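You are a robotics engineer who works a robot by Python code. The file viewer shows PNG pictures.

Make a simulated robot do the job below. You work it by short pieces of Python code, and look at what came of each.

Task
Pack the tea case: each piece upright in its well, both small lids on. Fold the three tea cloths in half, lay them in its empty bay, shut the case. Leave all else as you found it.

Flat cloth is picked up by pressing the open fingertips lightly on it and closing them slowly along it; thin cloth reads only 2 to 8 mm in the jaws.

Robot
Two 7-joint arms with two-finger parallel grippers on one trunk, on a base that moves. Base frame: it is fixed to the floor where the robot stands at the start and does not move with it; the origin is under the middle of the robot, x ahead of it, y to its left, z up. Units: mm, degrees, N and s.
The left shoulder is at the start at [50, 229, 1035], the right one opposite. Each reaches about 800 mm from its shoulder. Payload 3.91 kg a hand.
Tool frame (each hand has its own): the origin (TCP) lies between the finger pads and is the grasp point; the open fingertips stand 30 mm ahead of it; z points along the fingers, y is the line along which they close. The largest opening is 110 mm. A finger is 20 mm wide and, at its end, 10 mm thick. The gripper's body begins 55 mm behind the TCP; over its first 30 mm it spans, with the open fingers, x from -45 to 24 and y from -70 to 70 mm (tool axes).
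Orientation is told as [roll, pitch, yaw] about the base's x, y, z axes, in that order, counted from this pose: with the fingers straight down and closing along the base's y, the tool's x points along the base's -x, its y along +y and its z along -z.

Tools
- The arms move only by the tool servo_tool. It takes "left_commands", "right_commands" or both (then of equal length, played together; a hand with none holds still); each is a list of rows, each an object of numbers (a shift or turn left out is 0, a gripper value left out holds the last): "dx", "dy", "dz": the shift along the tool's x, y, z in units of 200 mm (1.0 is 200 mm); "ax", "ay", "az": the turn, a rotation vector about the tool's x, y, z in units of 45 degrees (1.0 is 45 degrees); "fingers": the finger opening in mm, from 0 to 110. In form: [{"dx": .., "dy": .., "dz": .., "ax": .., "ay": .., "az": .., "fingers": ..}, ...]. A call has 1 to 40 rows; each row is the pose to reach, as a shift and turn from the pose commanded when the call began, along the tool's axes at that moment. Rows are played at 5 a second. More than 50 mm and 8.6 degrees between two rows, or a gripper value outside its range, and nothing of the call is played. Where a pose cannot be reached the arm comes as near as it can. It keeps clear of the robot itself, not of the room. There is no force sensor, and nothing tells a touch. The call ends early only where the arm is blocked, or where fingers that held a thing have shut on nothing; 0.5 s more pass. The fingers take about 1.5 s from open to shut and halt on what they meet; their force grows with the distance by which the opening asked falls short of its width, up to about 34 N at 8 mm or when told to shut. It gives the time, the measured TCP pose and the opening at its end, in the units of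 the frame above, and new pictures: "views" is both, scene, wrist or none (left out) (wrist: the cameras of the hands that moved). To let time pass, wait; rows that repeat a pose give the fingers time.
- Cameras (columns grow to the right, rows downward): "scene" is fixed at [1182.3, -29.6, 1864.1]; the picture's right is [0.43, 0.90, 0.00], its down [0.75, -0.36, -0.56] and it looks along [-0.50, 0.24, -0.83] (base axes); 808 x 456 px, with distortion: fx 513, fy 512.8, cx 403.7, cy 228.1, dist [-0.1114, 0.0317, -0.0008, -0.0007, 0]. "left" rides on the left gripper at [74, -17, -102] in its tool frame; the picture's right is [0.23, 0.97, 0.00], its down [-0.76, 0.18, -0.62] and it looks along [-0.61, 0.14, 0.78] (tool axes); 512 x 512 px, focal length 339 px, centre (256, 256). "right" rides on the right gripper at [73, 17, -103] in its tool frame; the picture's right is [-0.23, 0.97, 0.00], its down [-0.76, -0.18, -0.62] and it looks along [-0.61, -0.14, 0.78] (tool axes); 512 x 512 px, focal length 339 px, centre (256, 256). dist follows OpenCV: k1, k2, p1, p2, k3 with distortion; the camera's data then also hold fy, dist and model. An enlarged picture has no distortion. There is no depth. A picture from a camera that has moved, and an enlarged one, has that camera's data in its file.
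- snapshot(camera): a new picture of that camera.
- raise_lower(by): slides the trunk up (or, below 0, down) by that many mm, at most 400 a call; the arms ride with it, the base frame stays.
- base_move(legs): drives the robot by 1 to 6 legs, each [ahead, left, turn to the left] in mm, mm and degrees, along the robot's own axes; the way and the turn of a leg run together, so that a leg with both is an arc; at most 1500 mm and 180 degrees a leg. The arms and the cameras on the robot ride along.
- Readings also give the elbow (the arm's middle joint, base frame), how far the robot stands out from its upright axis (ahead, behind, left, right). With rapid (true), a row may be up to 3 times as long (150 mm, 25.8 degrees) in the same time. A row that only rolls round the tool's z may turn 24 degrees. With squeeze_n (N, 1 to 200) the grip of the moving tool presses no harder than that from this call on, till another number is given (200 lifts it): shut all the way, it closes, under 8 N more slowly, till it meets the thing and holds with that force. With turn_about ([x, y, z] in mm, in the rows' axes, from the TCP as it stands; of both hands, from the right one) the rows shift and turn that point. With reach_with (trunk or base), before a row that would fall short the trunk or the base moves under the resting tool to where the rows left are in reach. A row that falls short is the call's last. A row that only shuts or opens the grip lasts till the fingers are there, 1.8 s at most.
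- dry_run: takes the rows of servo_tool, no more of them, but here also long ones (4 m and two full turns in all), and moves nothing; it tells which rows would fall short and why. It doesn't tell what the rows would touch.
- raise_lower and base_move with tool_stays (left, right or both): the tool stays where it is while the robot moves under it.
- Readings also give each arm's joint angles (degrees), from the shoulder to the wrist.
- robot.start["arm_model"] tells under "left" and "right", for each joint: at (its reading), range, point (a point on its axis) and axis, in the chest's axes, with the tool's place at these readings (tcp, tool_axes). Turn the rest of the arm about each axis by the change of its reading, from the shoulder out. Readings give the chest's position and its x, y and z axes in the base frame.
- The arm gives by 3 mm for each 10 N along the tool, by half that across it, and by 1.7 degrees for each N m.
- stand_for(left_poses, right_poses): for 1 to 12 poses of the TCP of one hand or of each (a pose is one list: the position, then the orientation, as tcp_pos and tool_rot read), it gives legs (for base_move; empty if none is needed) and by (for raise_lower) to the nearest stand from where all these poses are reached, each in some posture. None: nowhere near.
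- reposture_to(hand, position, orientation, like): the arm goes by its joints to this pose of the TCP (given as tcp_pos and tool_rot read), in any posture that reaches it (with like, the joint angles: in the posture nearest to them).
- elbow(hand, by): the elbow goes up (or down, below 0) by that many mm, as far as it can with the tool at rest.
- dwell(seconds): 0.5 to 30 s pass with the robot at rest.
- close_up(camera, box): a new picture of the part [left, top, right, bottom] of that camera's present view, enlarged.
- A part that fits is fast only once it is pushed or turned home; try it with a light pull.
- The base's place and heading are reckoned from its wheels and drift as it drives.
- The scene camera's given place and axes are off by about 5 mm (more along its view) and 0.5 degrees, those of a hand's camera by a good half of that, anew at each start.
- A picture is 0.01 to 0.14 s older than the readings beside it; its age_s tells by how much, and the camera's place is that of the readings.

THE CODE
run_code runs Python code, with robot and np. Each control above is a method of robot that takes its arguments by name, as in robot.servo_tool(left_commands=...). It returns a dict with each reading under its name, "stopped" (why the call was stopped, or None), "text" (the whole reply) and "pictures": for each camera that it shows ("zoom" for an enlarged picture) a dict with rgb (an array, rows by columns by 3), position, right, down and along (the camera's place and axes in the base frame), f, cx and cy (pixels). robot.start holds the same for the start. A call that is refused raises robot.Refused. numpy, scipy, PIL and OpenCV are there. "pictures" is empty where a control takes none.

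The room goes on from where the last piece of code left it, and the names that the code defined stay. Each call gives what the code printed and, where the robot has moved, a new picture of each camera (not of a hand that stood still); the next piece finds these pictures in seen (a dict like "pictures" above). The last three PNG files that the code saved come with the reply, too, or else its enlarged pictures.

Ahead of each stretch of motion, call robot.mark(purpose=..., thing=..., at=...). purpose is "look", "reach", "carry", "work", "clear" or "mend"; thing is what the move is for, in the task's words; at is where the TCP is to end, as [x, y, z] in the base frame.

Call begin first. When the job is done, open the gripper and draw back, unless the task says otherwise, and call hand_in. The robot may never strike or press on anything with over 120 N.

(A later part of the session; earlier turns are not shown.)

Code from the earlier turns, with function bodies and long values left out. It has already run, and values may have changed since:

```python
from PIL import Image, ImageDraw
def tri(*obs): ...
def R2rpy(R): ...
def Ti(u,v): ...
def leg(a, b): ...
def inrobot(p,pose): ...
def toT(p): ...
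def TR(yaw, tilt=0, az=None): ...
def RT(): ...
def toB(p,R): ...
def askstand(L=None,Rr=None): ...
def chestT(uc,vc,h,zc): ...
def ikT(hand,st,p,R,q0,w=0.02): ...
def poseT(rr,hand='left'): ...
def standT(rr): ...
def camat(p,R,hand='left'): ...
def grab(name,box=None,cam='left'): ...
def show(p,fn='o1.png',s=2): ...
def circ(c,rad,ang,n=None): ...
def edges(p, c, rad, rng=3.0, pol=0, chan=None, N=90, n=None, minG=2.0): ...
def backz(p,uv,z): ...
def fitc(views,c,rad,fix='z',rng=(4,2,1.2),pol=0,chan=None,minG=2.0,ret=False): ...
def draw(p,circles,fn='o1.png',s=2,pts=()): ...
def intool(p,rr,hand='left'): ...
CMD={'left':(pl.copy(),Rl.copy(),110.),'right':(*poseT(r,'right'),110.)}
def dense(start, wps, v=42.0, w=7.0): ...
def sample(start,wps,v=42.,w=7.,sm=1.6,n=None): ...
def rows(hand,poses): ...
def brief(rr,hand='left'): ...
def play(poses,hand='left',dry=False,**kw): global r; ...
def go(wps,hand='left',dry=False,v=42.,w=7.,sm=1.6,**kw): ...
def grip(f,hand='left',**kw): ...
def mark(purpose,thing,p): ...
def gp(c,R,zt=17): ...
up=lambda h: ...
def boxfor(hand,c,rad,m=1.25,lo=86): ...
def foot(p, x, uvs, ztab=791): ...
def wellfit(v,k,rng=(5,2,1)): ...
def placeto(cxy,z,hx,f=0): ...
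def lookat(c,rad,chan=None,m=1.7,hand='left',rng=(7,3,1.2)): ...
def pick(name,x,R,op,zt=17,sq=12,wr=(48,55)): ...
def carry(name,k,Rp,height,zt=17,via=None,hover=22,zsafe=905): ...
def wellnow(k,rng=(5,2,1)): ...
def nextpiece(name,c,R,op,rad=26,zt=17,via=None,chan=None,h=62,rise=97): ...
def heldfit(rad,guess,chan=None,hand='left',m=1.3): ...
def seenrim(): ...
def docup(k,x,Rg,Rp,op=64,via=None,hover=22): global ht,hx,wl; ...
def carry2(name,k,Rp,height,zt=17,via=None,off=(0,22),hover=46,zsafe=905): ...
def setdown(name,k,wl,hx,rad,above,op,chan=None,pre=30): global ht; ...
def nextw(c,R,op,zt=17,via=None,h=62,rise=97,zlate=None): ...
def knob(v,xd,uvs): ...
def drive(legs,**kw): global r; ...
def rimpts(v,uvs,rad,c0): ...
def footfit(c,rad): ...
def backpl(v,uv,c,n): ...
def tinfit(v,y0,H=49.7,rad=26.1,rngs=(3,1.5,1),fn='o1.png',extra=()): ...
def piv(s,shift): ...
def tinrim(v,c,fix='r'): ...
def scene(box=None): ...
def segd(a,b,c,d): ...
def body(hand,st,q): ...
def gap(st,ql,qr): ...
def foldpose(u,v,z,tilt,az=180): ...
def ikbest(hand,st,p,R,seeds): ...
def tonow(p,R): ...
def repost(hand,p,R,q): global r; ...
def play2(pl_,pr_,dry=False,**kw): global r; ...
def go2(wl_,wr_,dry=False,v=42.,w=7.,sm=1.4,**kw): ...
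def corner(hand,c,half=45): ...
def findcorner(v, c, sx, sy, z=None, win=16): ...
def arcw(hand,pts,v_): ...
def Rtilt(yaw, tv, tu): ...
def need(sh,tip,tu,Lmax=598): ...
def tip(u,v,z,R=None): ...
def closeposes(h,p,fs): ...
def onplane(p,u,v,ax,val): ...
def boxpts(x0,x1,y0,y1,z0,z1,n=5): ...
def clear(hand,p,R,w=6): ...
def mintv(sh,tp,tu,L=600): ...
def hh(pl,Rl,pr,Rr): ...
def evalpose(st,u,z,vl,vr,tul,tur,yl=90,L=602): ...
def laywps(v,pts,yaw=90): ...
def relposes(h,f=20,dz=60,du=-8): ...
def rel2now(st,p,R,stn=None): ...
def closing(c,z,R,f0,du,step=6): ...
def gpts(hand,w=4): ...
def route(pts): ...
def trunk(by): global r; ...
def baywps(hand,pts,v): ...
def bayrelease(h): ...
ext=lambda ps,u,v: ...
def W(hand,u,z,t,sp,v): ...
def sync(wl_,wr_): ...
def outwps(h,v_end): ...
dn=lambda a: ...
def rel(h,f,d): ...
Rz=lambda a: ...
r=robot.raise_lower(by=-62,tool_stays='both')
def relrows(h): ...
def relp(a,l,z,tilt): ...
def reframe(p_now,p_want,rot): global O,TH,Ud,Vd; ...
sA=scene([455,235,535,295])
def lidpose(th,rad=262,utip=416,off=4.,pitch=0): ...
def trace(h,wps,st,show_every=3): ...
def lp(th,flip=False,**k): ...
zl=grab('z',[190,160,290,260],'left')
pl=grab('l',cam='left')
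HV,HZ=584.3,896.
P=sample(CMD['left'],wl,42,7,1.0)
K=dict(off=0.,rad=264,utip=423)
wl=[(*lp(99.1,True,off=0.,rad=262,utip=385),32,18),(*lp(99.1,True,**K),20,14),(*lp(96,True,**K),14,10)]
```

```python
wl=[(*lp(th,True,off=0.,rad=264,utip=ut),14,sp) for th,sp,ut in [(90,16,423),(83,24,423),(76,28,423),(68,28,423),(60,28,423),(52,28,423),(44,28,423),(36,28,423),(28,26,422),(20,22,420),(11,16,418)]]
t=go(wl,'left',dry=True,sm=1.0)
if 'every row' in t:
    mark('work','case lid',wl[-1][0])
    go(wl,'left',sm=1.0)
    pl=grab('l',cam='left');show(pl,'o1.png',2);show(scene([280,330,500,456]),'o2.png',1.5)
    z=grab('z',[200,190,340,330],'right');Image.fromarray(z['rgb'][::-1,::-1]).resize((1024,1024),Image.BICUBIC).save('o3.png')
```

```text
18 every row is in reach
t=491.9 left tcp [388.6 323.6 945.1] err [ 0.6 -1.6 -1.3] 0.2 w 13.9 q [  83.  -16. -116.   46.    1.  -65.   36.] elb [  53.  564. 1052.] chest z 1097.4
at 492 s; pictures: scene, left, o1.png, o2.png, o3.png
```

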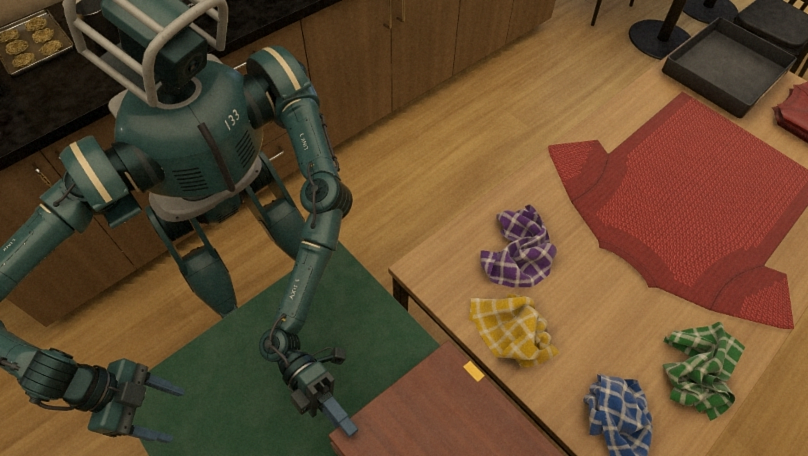

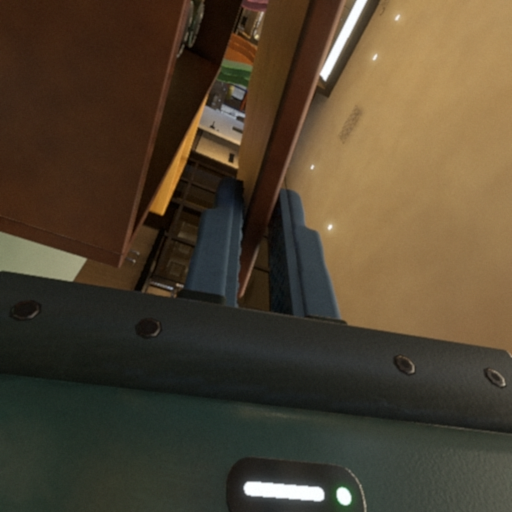

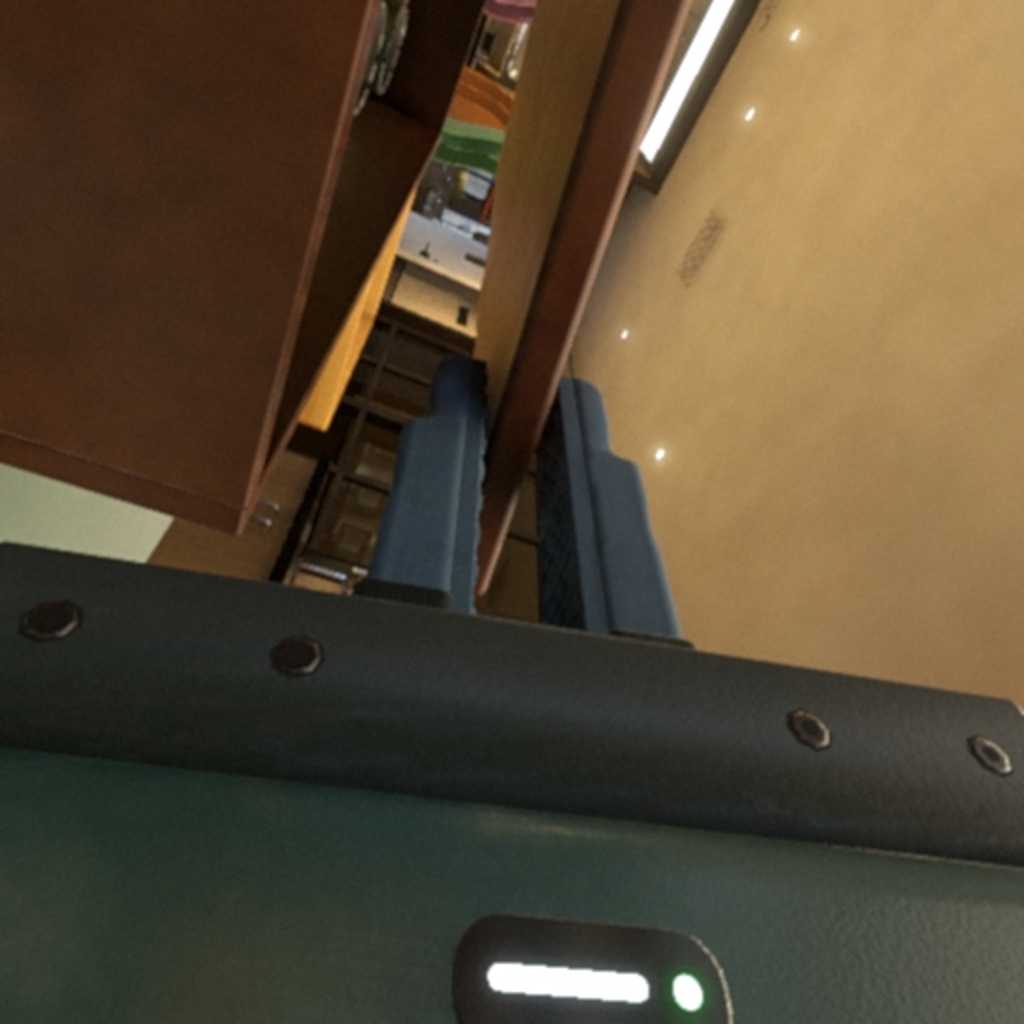

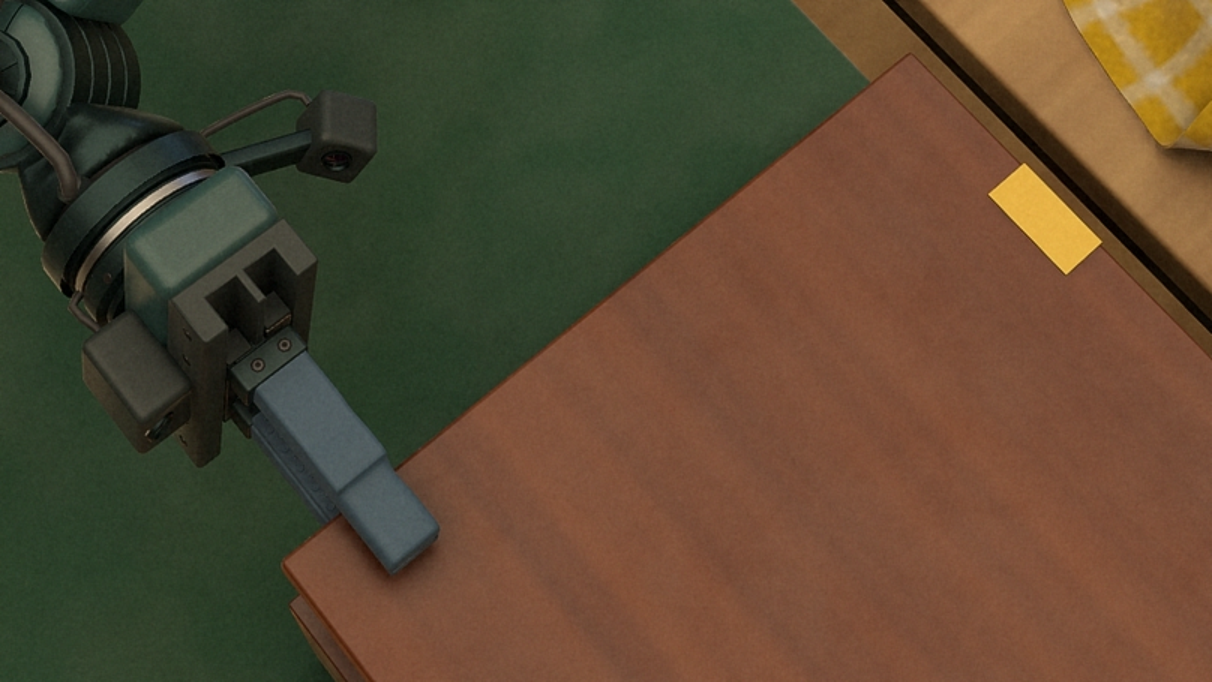

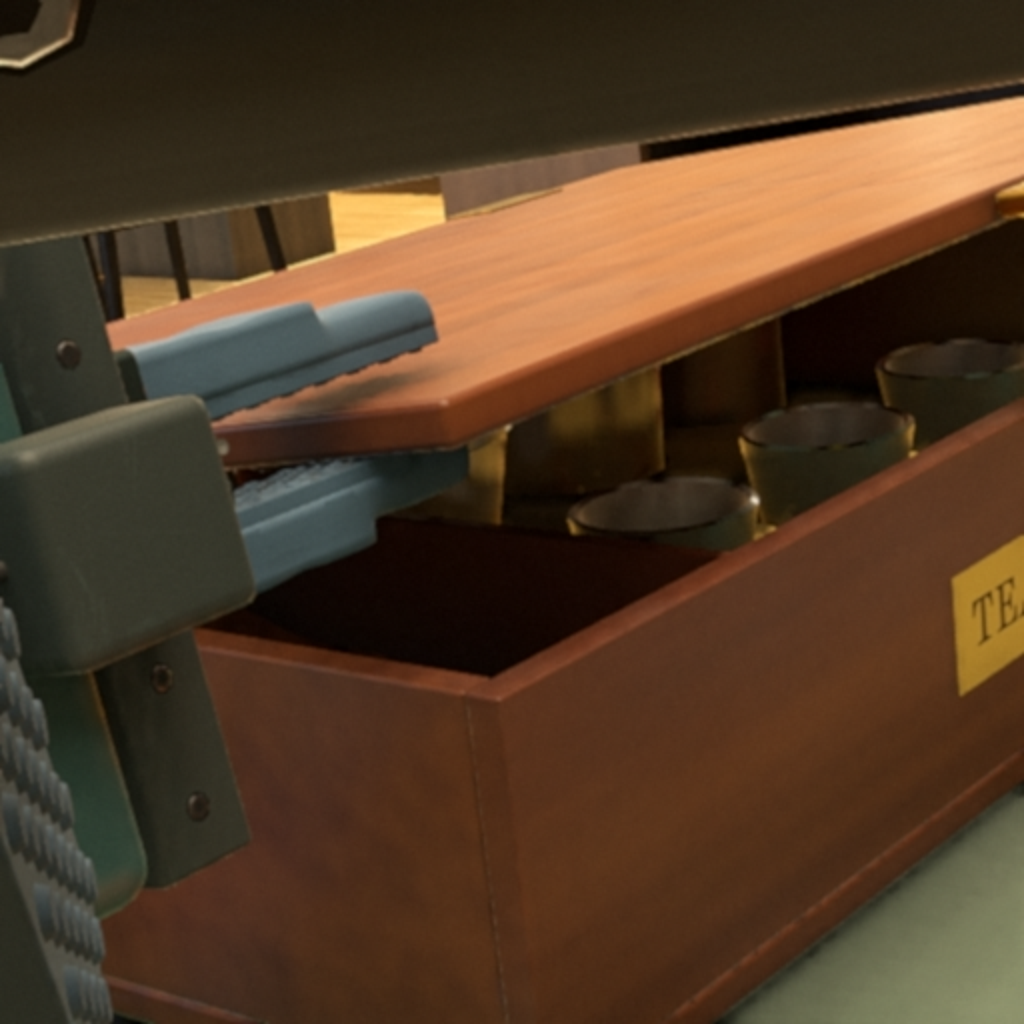

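```python
pl=grab('l',cam='left')
for U in (395,398,401):
    print(U,[onplane(pl,u/2,v/2,0,U).round(1) for u,v in [(238,532),(247,500),(300,270),(372,0),(483,596),(618,0)]])
print('finger',[ (np.array(onplane(pl,u/2,v/2,0,U))).round(1) for u,v,U in [(432,385,414),(484,363,418.6),(405,422,399)]])
print(pl['position'],poseT(r,'left')[1].round(3).tolist())
```

```text
395 [array([395. , 284.6, 898.6]), array([395. , 294. , 898.7]), array([395. , 344.7, 897.7]), array([395. , 382.8, 898.1]), array([395. , 288.1, 953.3]), array([395. , 395.8, 926.9])]
398 [array([398. , 281.6, 898.2]), array([398. , 291.3, 898.4]), array([398. , 343.4, 897.3]), array([398. , 382.5, 897.7]), array([398. , 285.2, 954.4]), array([398. , 395.9, 927.3])]
401 [array([401. , 278.6, 897.8]), array([401. , 288.6, 898. ]), array([401. , 342.1, 896.9]), array([401. , 382.3, 897.3]), array([401. , 282.4, 955.5]), array([401. , 396. , 927.7])]
finger [array([414. , 323.8, 926. ]), array([418.6, 330.8, 934.8]), array([399. , 322.2, 922.5])]
[285.9 393.  913.2] [[0.002, -0.001, 1.0], [0.981, 0.194, -0.002], [-0.194, 0.981, 0.002]]
at 492 s; pictures: none, as the robot has not moved
```

```python
z=grab('z',[200,190,340,330],'right');s_=scene([280,330,500,456])
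f=lambda u,v:(z,511.5-u/2,511.5-v/2)
C=tri(f(500,700),(s_,290/1.5,606/1.5));Lc=tri(f(445,402),(s_,284/1.5,565/1.5));F=tri(f(420,297),(s_,390/1.5,567/1.5));S=tri(f(312,305),(s_,337/1.5,492/1.5))
print('case corner',C,'\nlid corner',Lc,'\nfinger tip top',F,'\nstep',S)
p,R=poseT(r,'left');print('told tip top corner',p+R@np.array([-10,17,28]))
# left cam: distance from the known wall height / lid corner
for U in (385,390,395,400):
    a=onplane(pl,238/2,532/2,0,U);b_=onplane(pl,483/2,596/2,0,U);print(U,a.round(1),b_.round(1),np.linalg.norm(a-b_).round(1))
print(np.linalg.norm(C[0]-Lc[0]))
```

```text
case corner (array([399.2, 295.9, 896.5]), [0.6, 0.6]) 
lid corner (array([400. , 300.8, 948.7]), [0.4, 0.4]) 
finger tip top (array([425.5, 326.1, 960.2]), [0.0, 0.0]) 
step (array([397.5, 326.4, 964.9]), [0.7, 0.7])
told tip top corner [416.5 317.  963.8]
385 [385.  294.5 900. ] [385.  297.7 949.6] 49.8
390 [390.  289.5 899.3] [390.  292.9 951.5] 52.3
395 [395.  284.6 898.6] [395.  288.1 953.3] 54.8
400 [400.  279.6 898. ] [400.  283.3 955.1] 57.3
52.49386545548806
at 492 s; pictures: 791_zoom.png, 792_zoom.png
```

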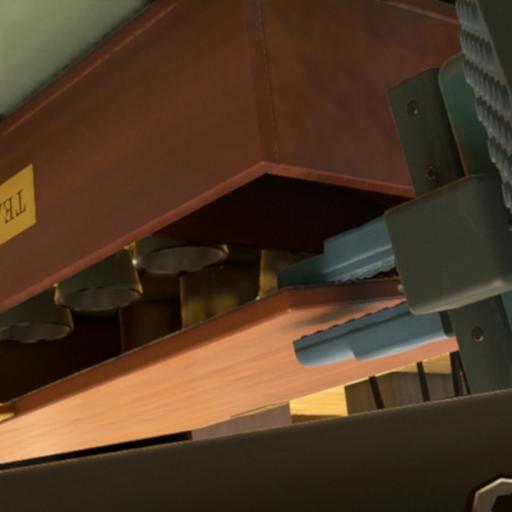

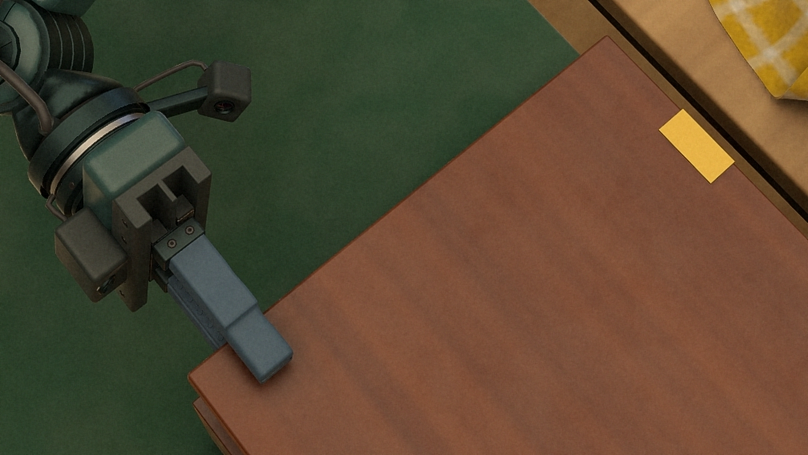

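```python
p0_,R0_,_=CMD['left']
def endpose(th,dz,utip,dv=0): 
    R=lp(th,True)[1];return np.array([utip-30,p0_[1]+dv,p0_[2]+dz]),R
P=[(*endpose(9.3,-7,416,-1),14),(*endpose(7,-15,413,-2),14),(*endpose(4.8,-22,410,-3),14),(*endpose(3.2,-26,407,-3.5),14),(*endpose(2.6,-27.3,403,-3.5),14),
   (*endpose(2.5,-27.5,399,-3.5),14),(*endpose(2.5,-27.7,395,-3.5),14),(*endpose(2.5,-28.2,391,-3.5),14),(*endpose(2.5,-28.5,386,-3.5),14),(*endpose(2.5,-28,377,-3.5),14)]
Rb=lp(12,True)[1]
P+=sample(P[-1],[(endpose(2.5,-24,355)[0],P[-1][1],22,20),(np.array([255.,365,965]),Rb,60,32)],42,7,1.2)
t=play(P,'left',dry=True)
if 'every row' in t:
    mark('work','case lid',P[8][0]);play(P[:10],'left')
    z=grab('z',[200,190,340,330],'right');Image.fromarray(z['rgb'][::-1,::-1]).resize((1024,1024),Image.BICUBIC).save('o3.png')
    show(grab('l',cam='left'),'o1.png',2);show(scene([280,330,500,456]),'o2.png',1.5)
```

```text
16 every row is in reach
t=494.4 left tcp [347.3 320.2 918.2] err [ 0.3 -1.5 -0.2] 0.4 w 13.6 q [  80.  -14. -115.   56.   -3.  -74.   28.] elb [  53.  575. 1038.] chest z 1097.9
at 494 s; pictures: scene, left, o3.png, o1.png, o2.png
```

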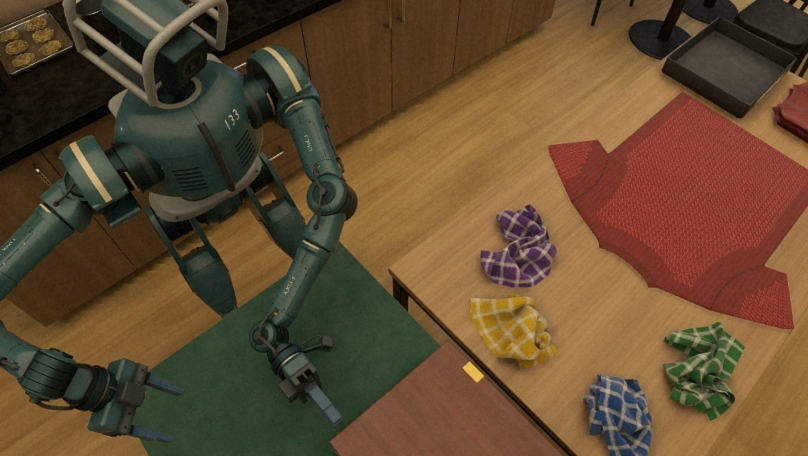

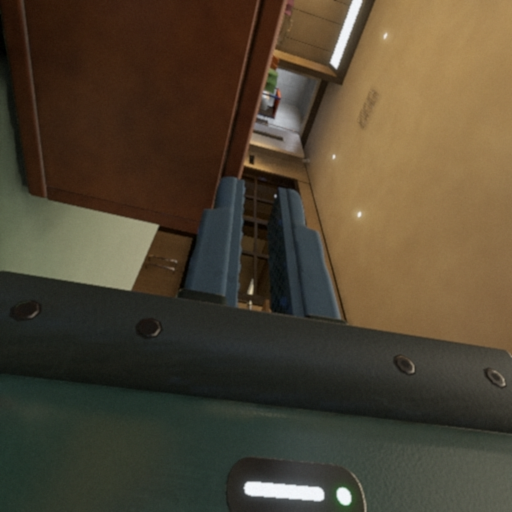

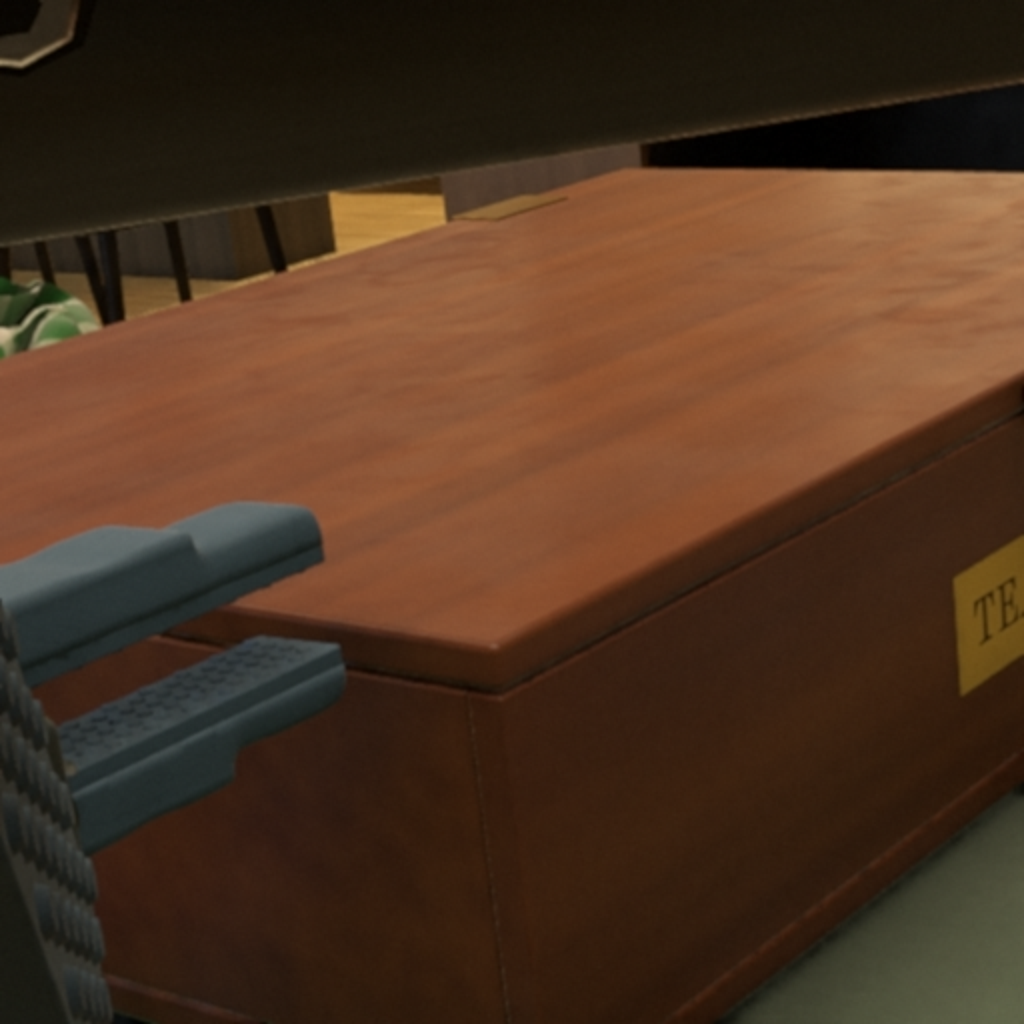

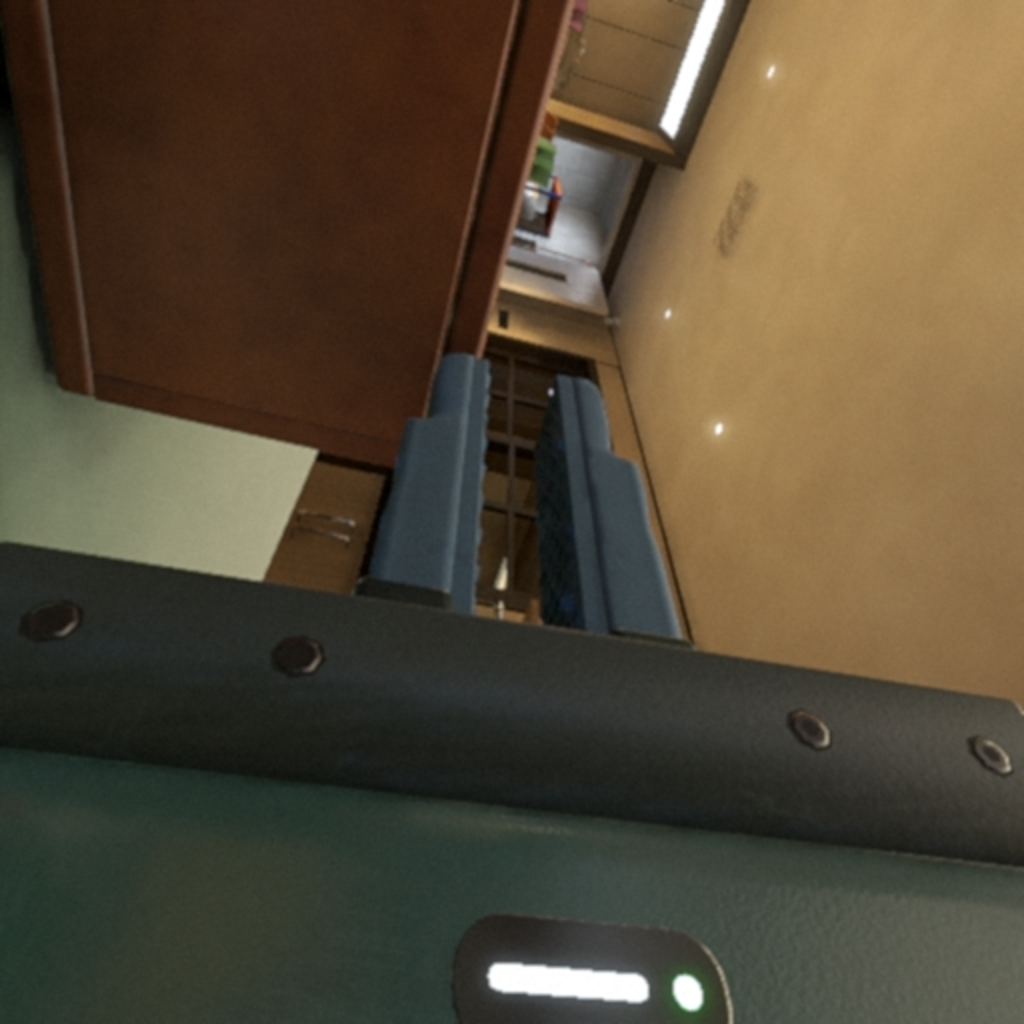

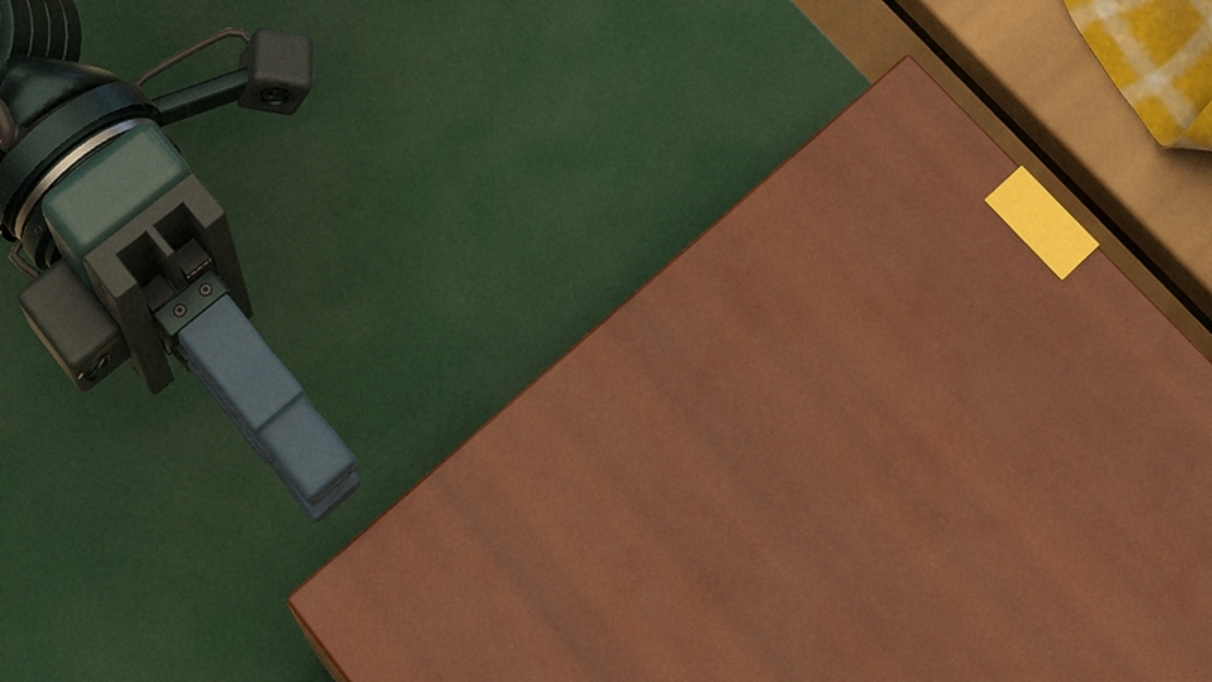

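```python
Rb=lp(18,True)[1]
wl=[(np.array([315.,328,928]),CMD['left'][1],30,24),(np.array([225.,410,1000]),Rb,70,36)]
t=go(wl,'left',dry=True)
if 'every row' in t:
    mark('clear','case lid',wl[-1][0]);go(wl,'left')
    z=grab('z',[150,170,350,370],'right');Image.fromarray(z['rgb'][::-1,::-1]).resize((1024,1024),Image.BICUBIC).save('o1.png')
    show(scene(),'o2.png',1.6)
    Image.fromarray(robot.start['pictures']['scene']['rgb']).resize((1293,730),Image.BICUBIC).save('o3.png')
```

```text
7 every row is in reach
t=496.2 left tcp [225.  409.8 997.9] err [-0.  -0.2 -2.1] 0.1 w 70.1 q [  90.    8. -108.  108.   -2. -102.   36.] elb [  76.  693. 1088.] chest z 1095.9
at 496 s; pictures: scene, left, o1.png, o2.png, o3.png
```

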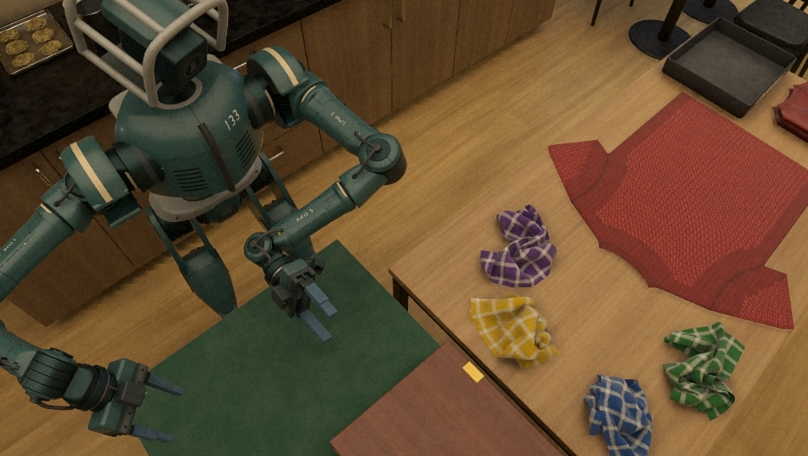

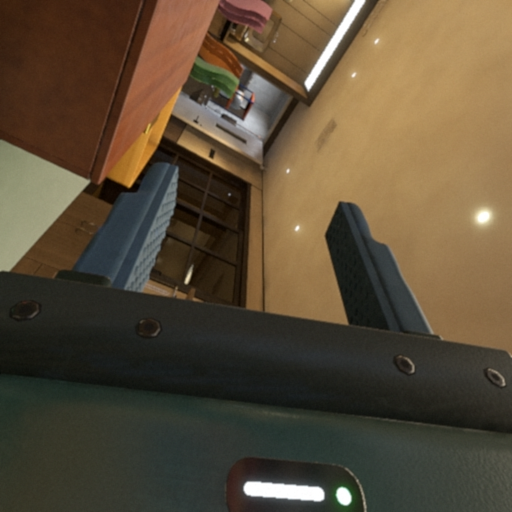

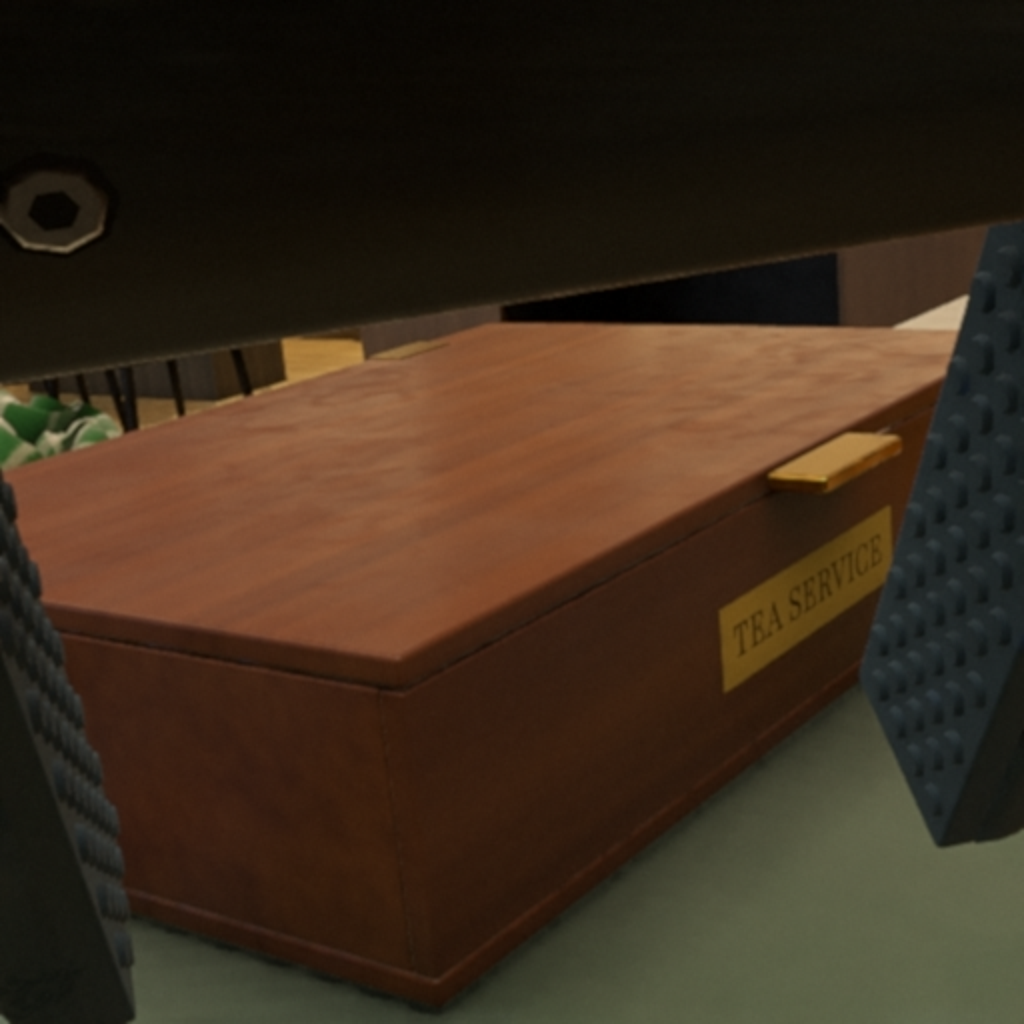

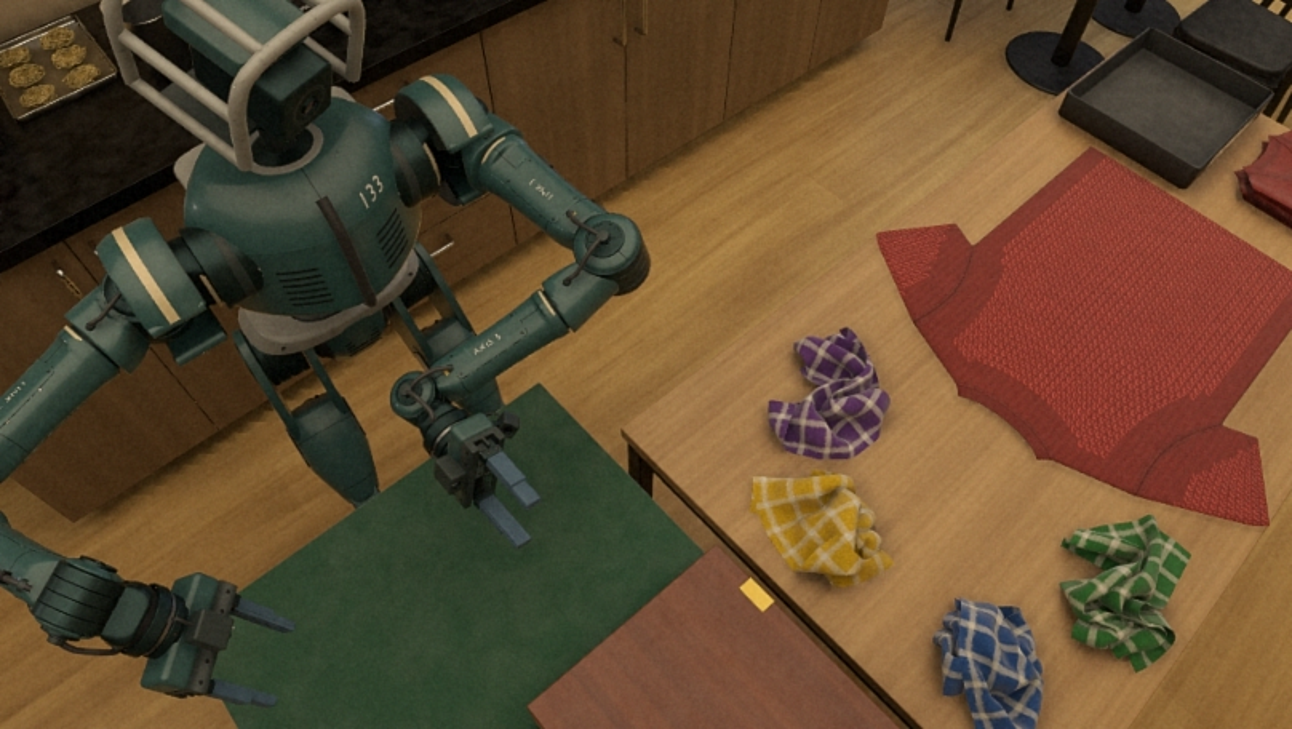

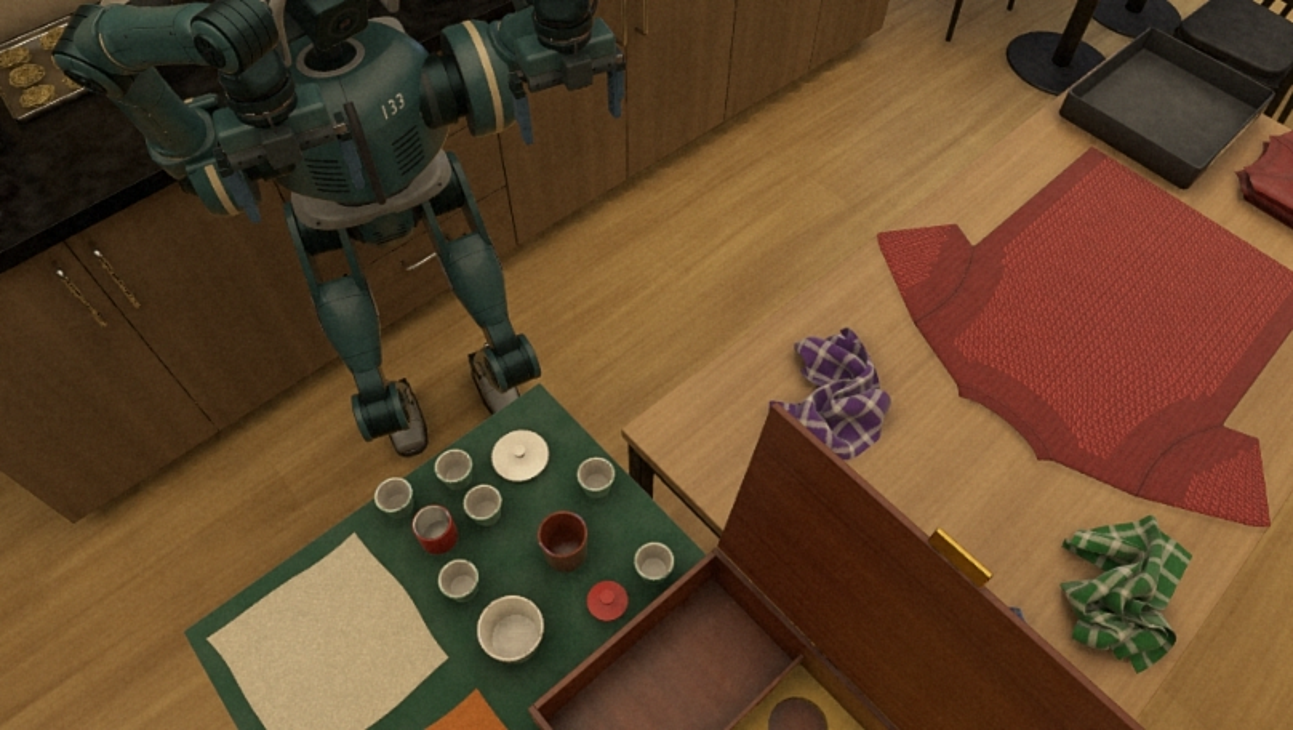

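Request:
hand_in()

```text
Handed in.
```

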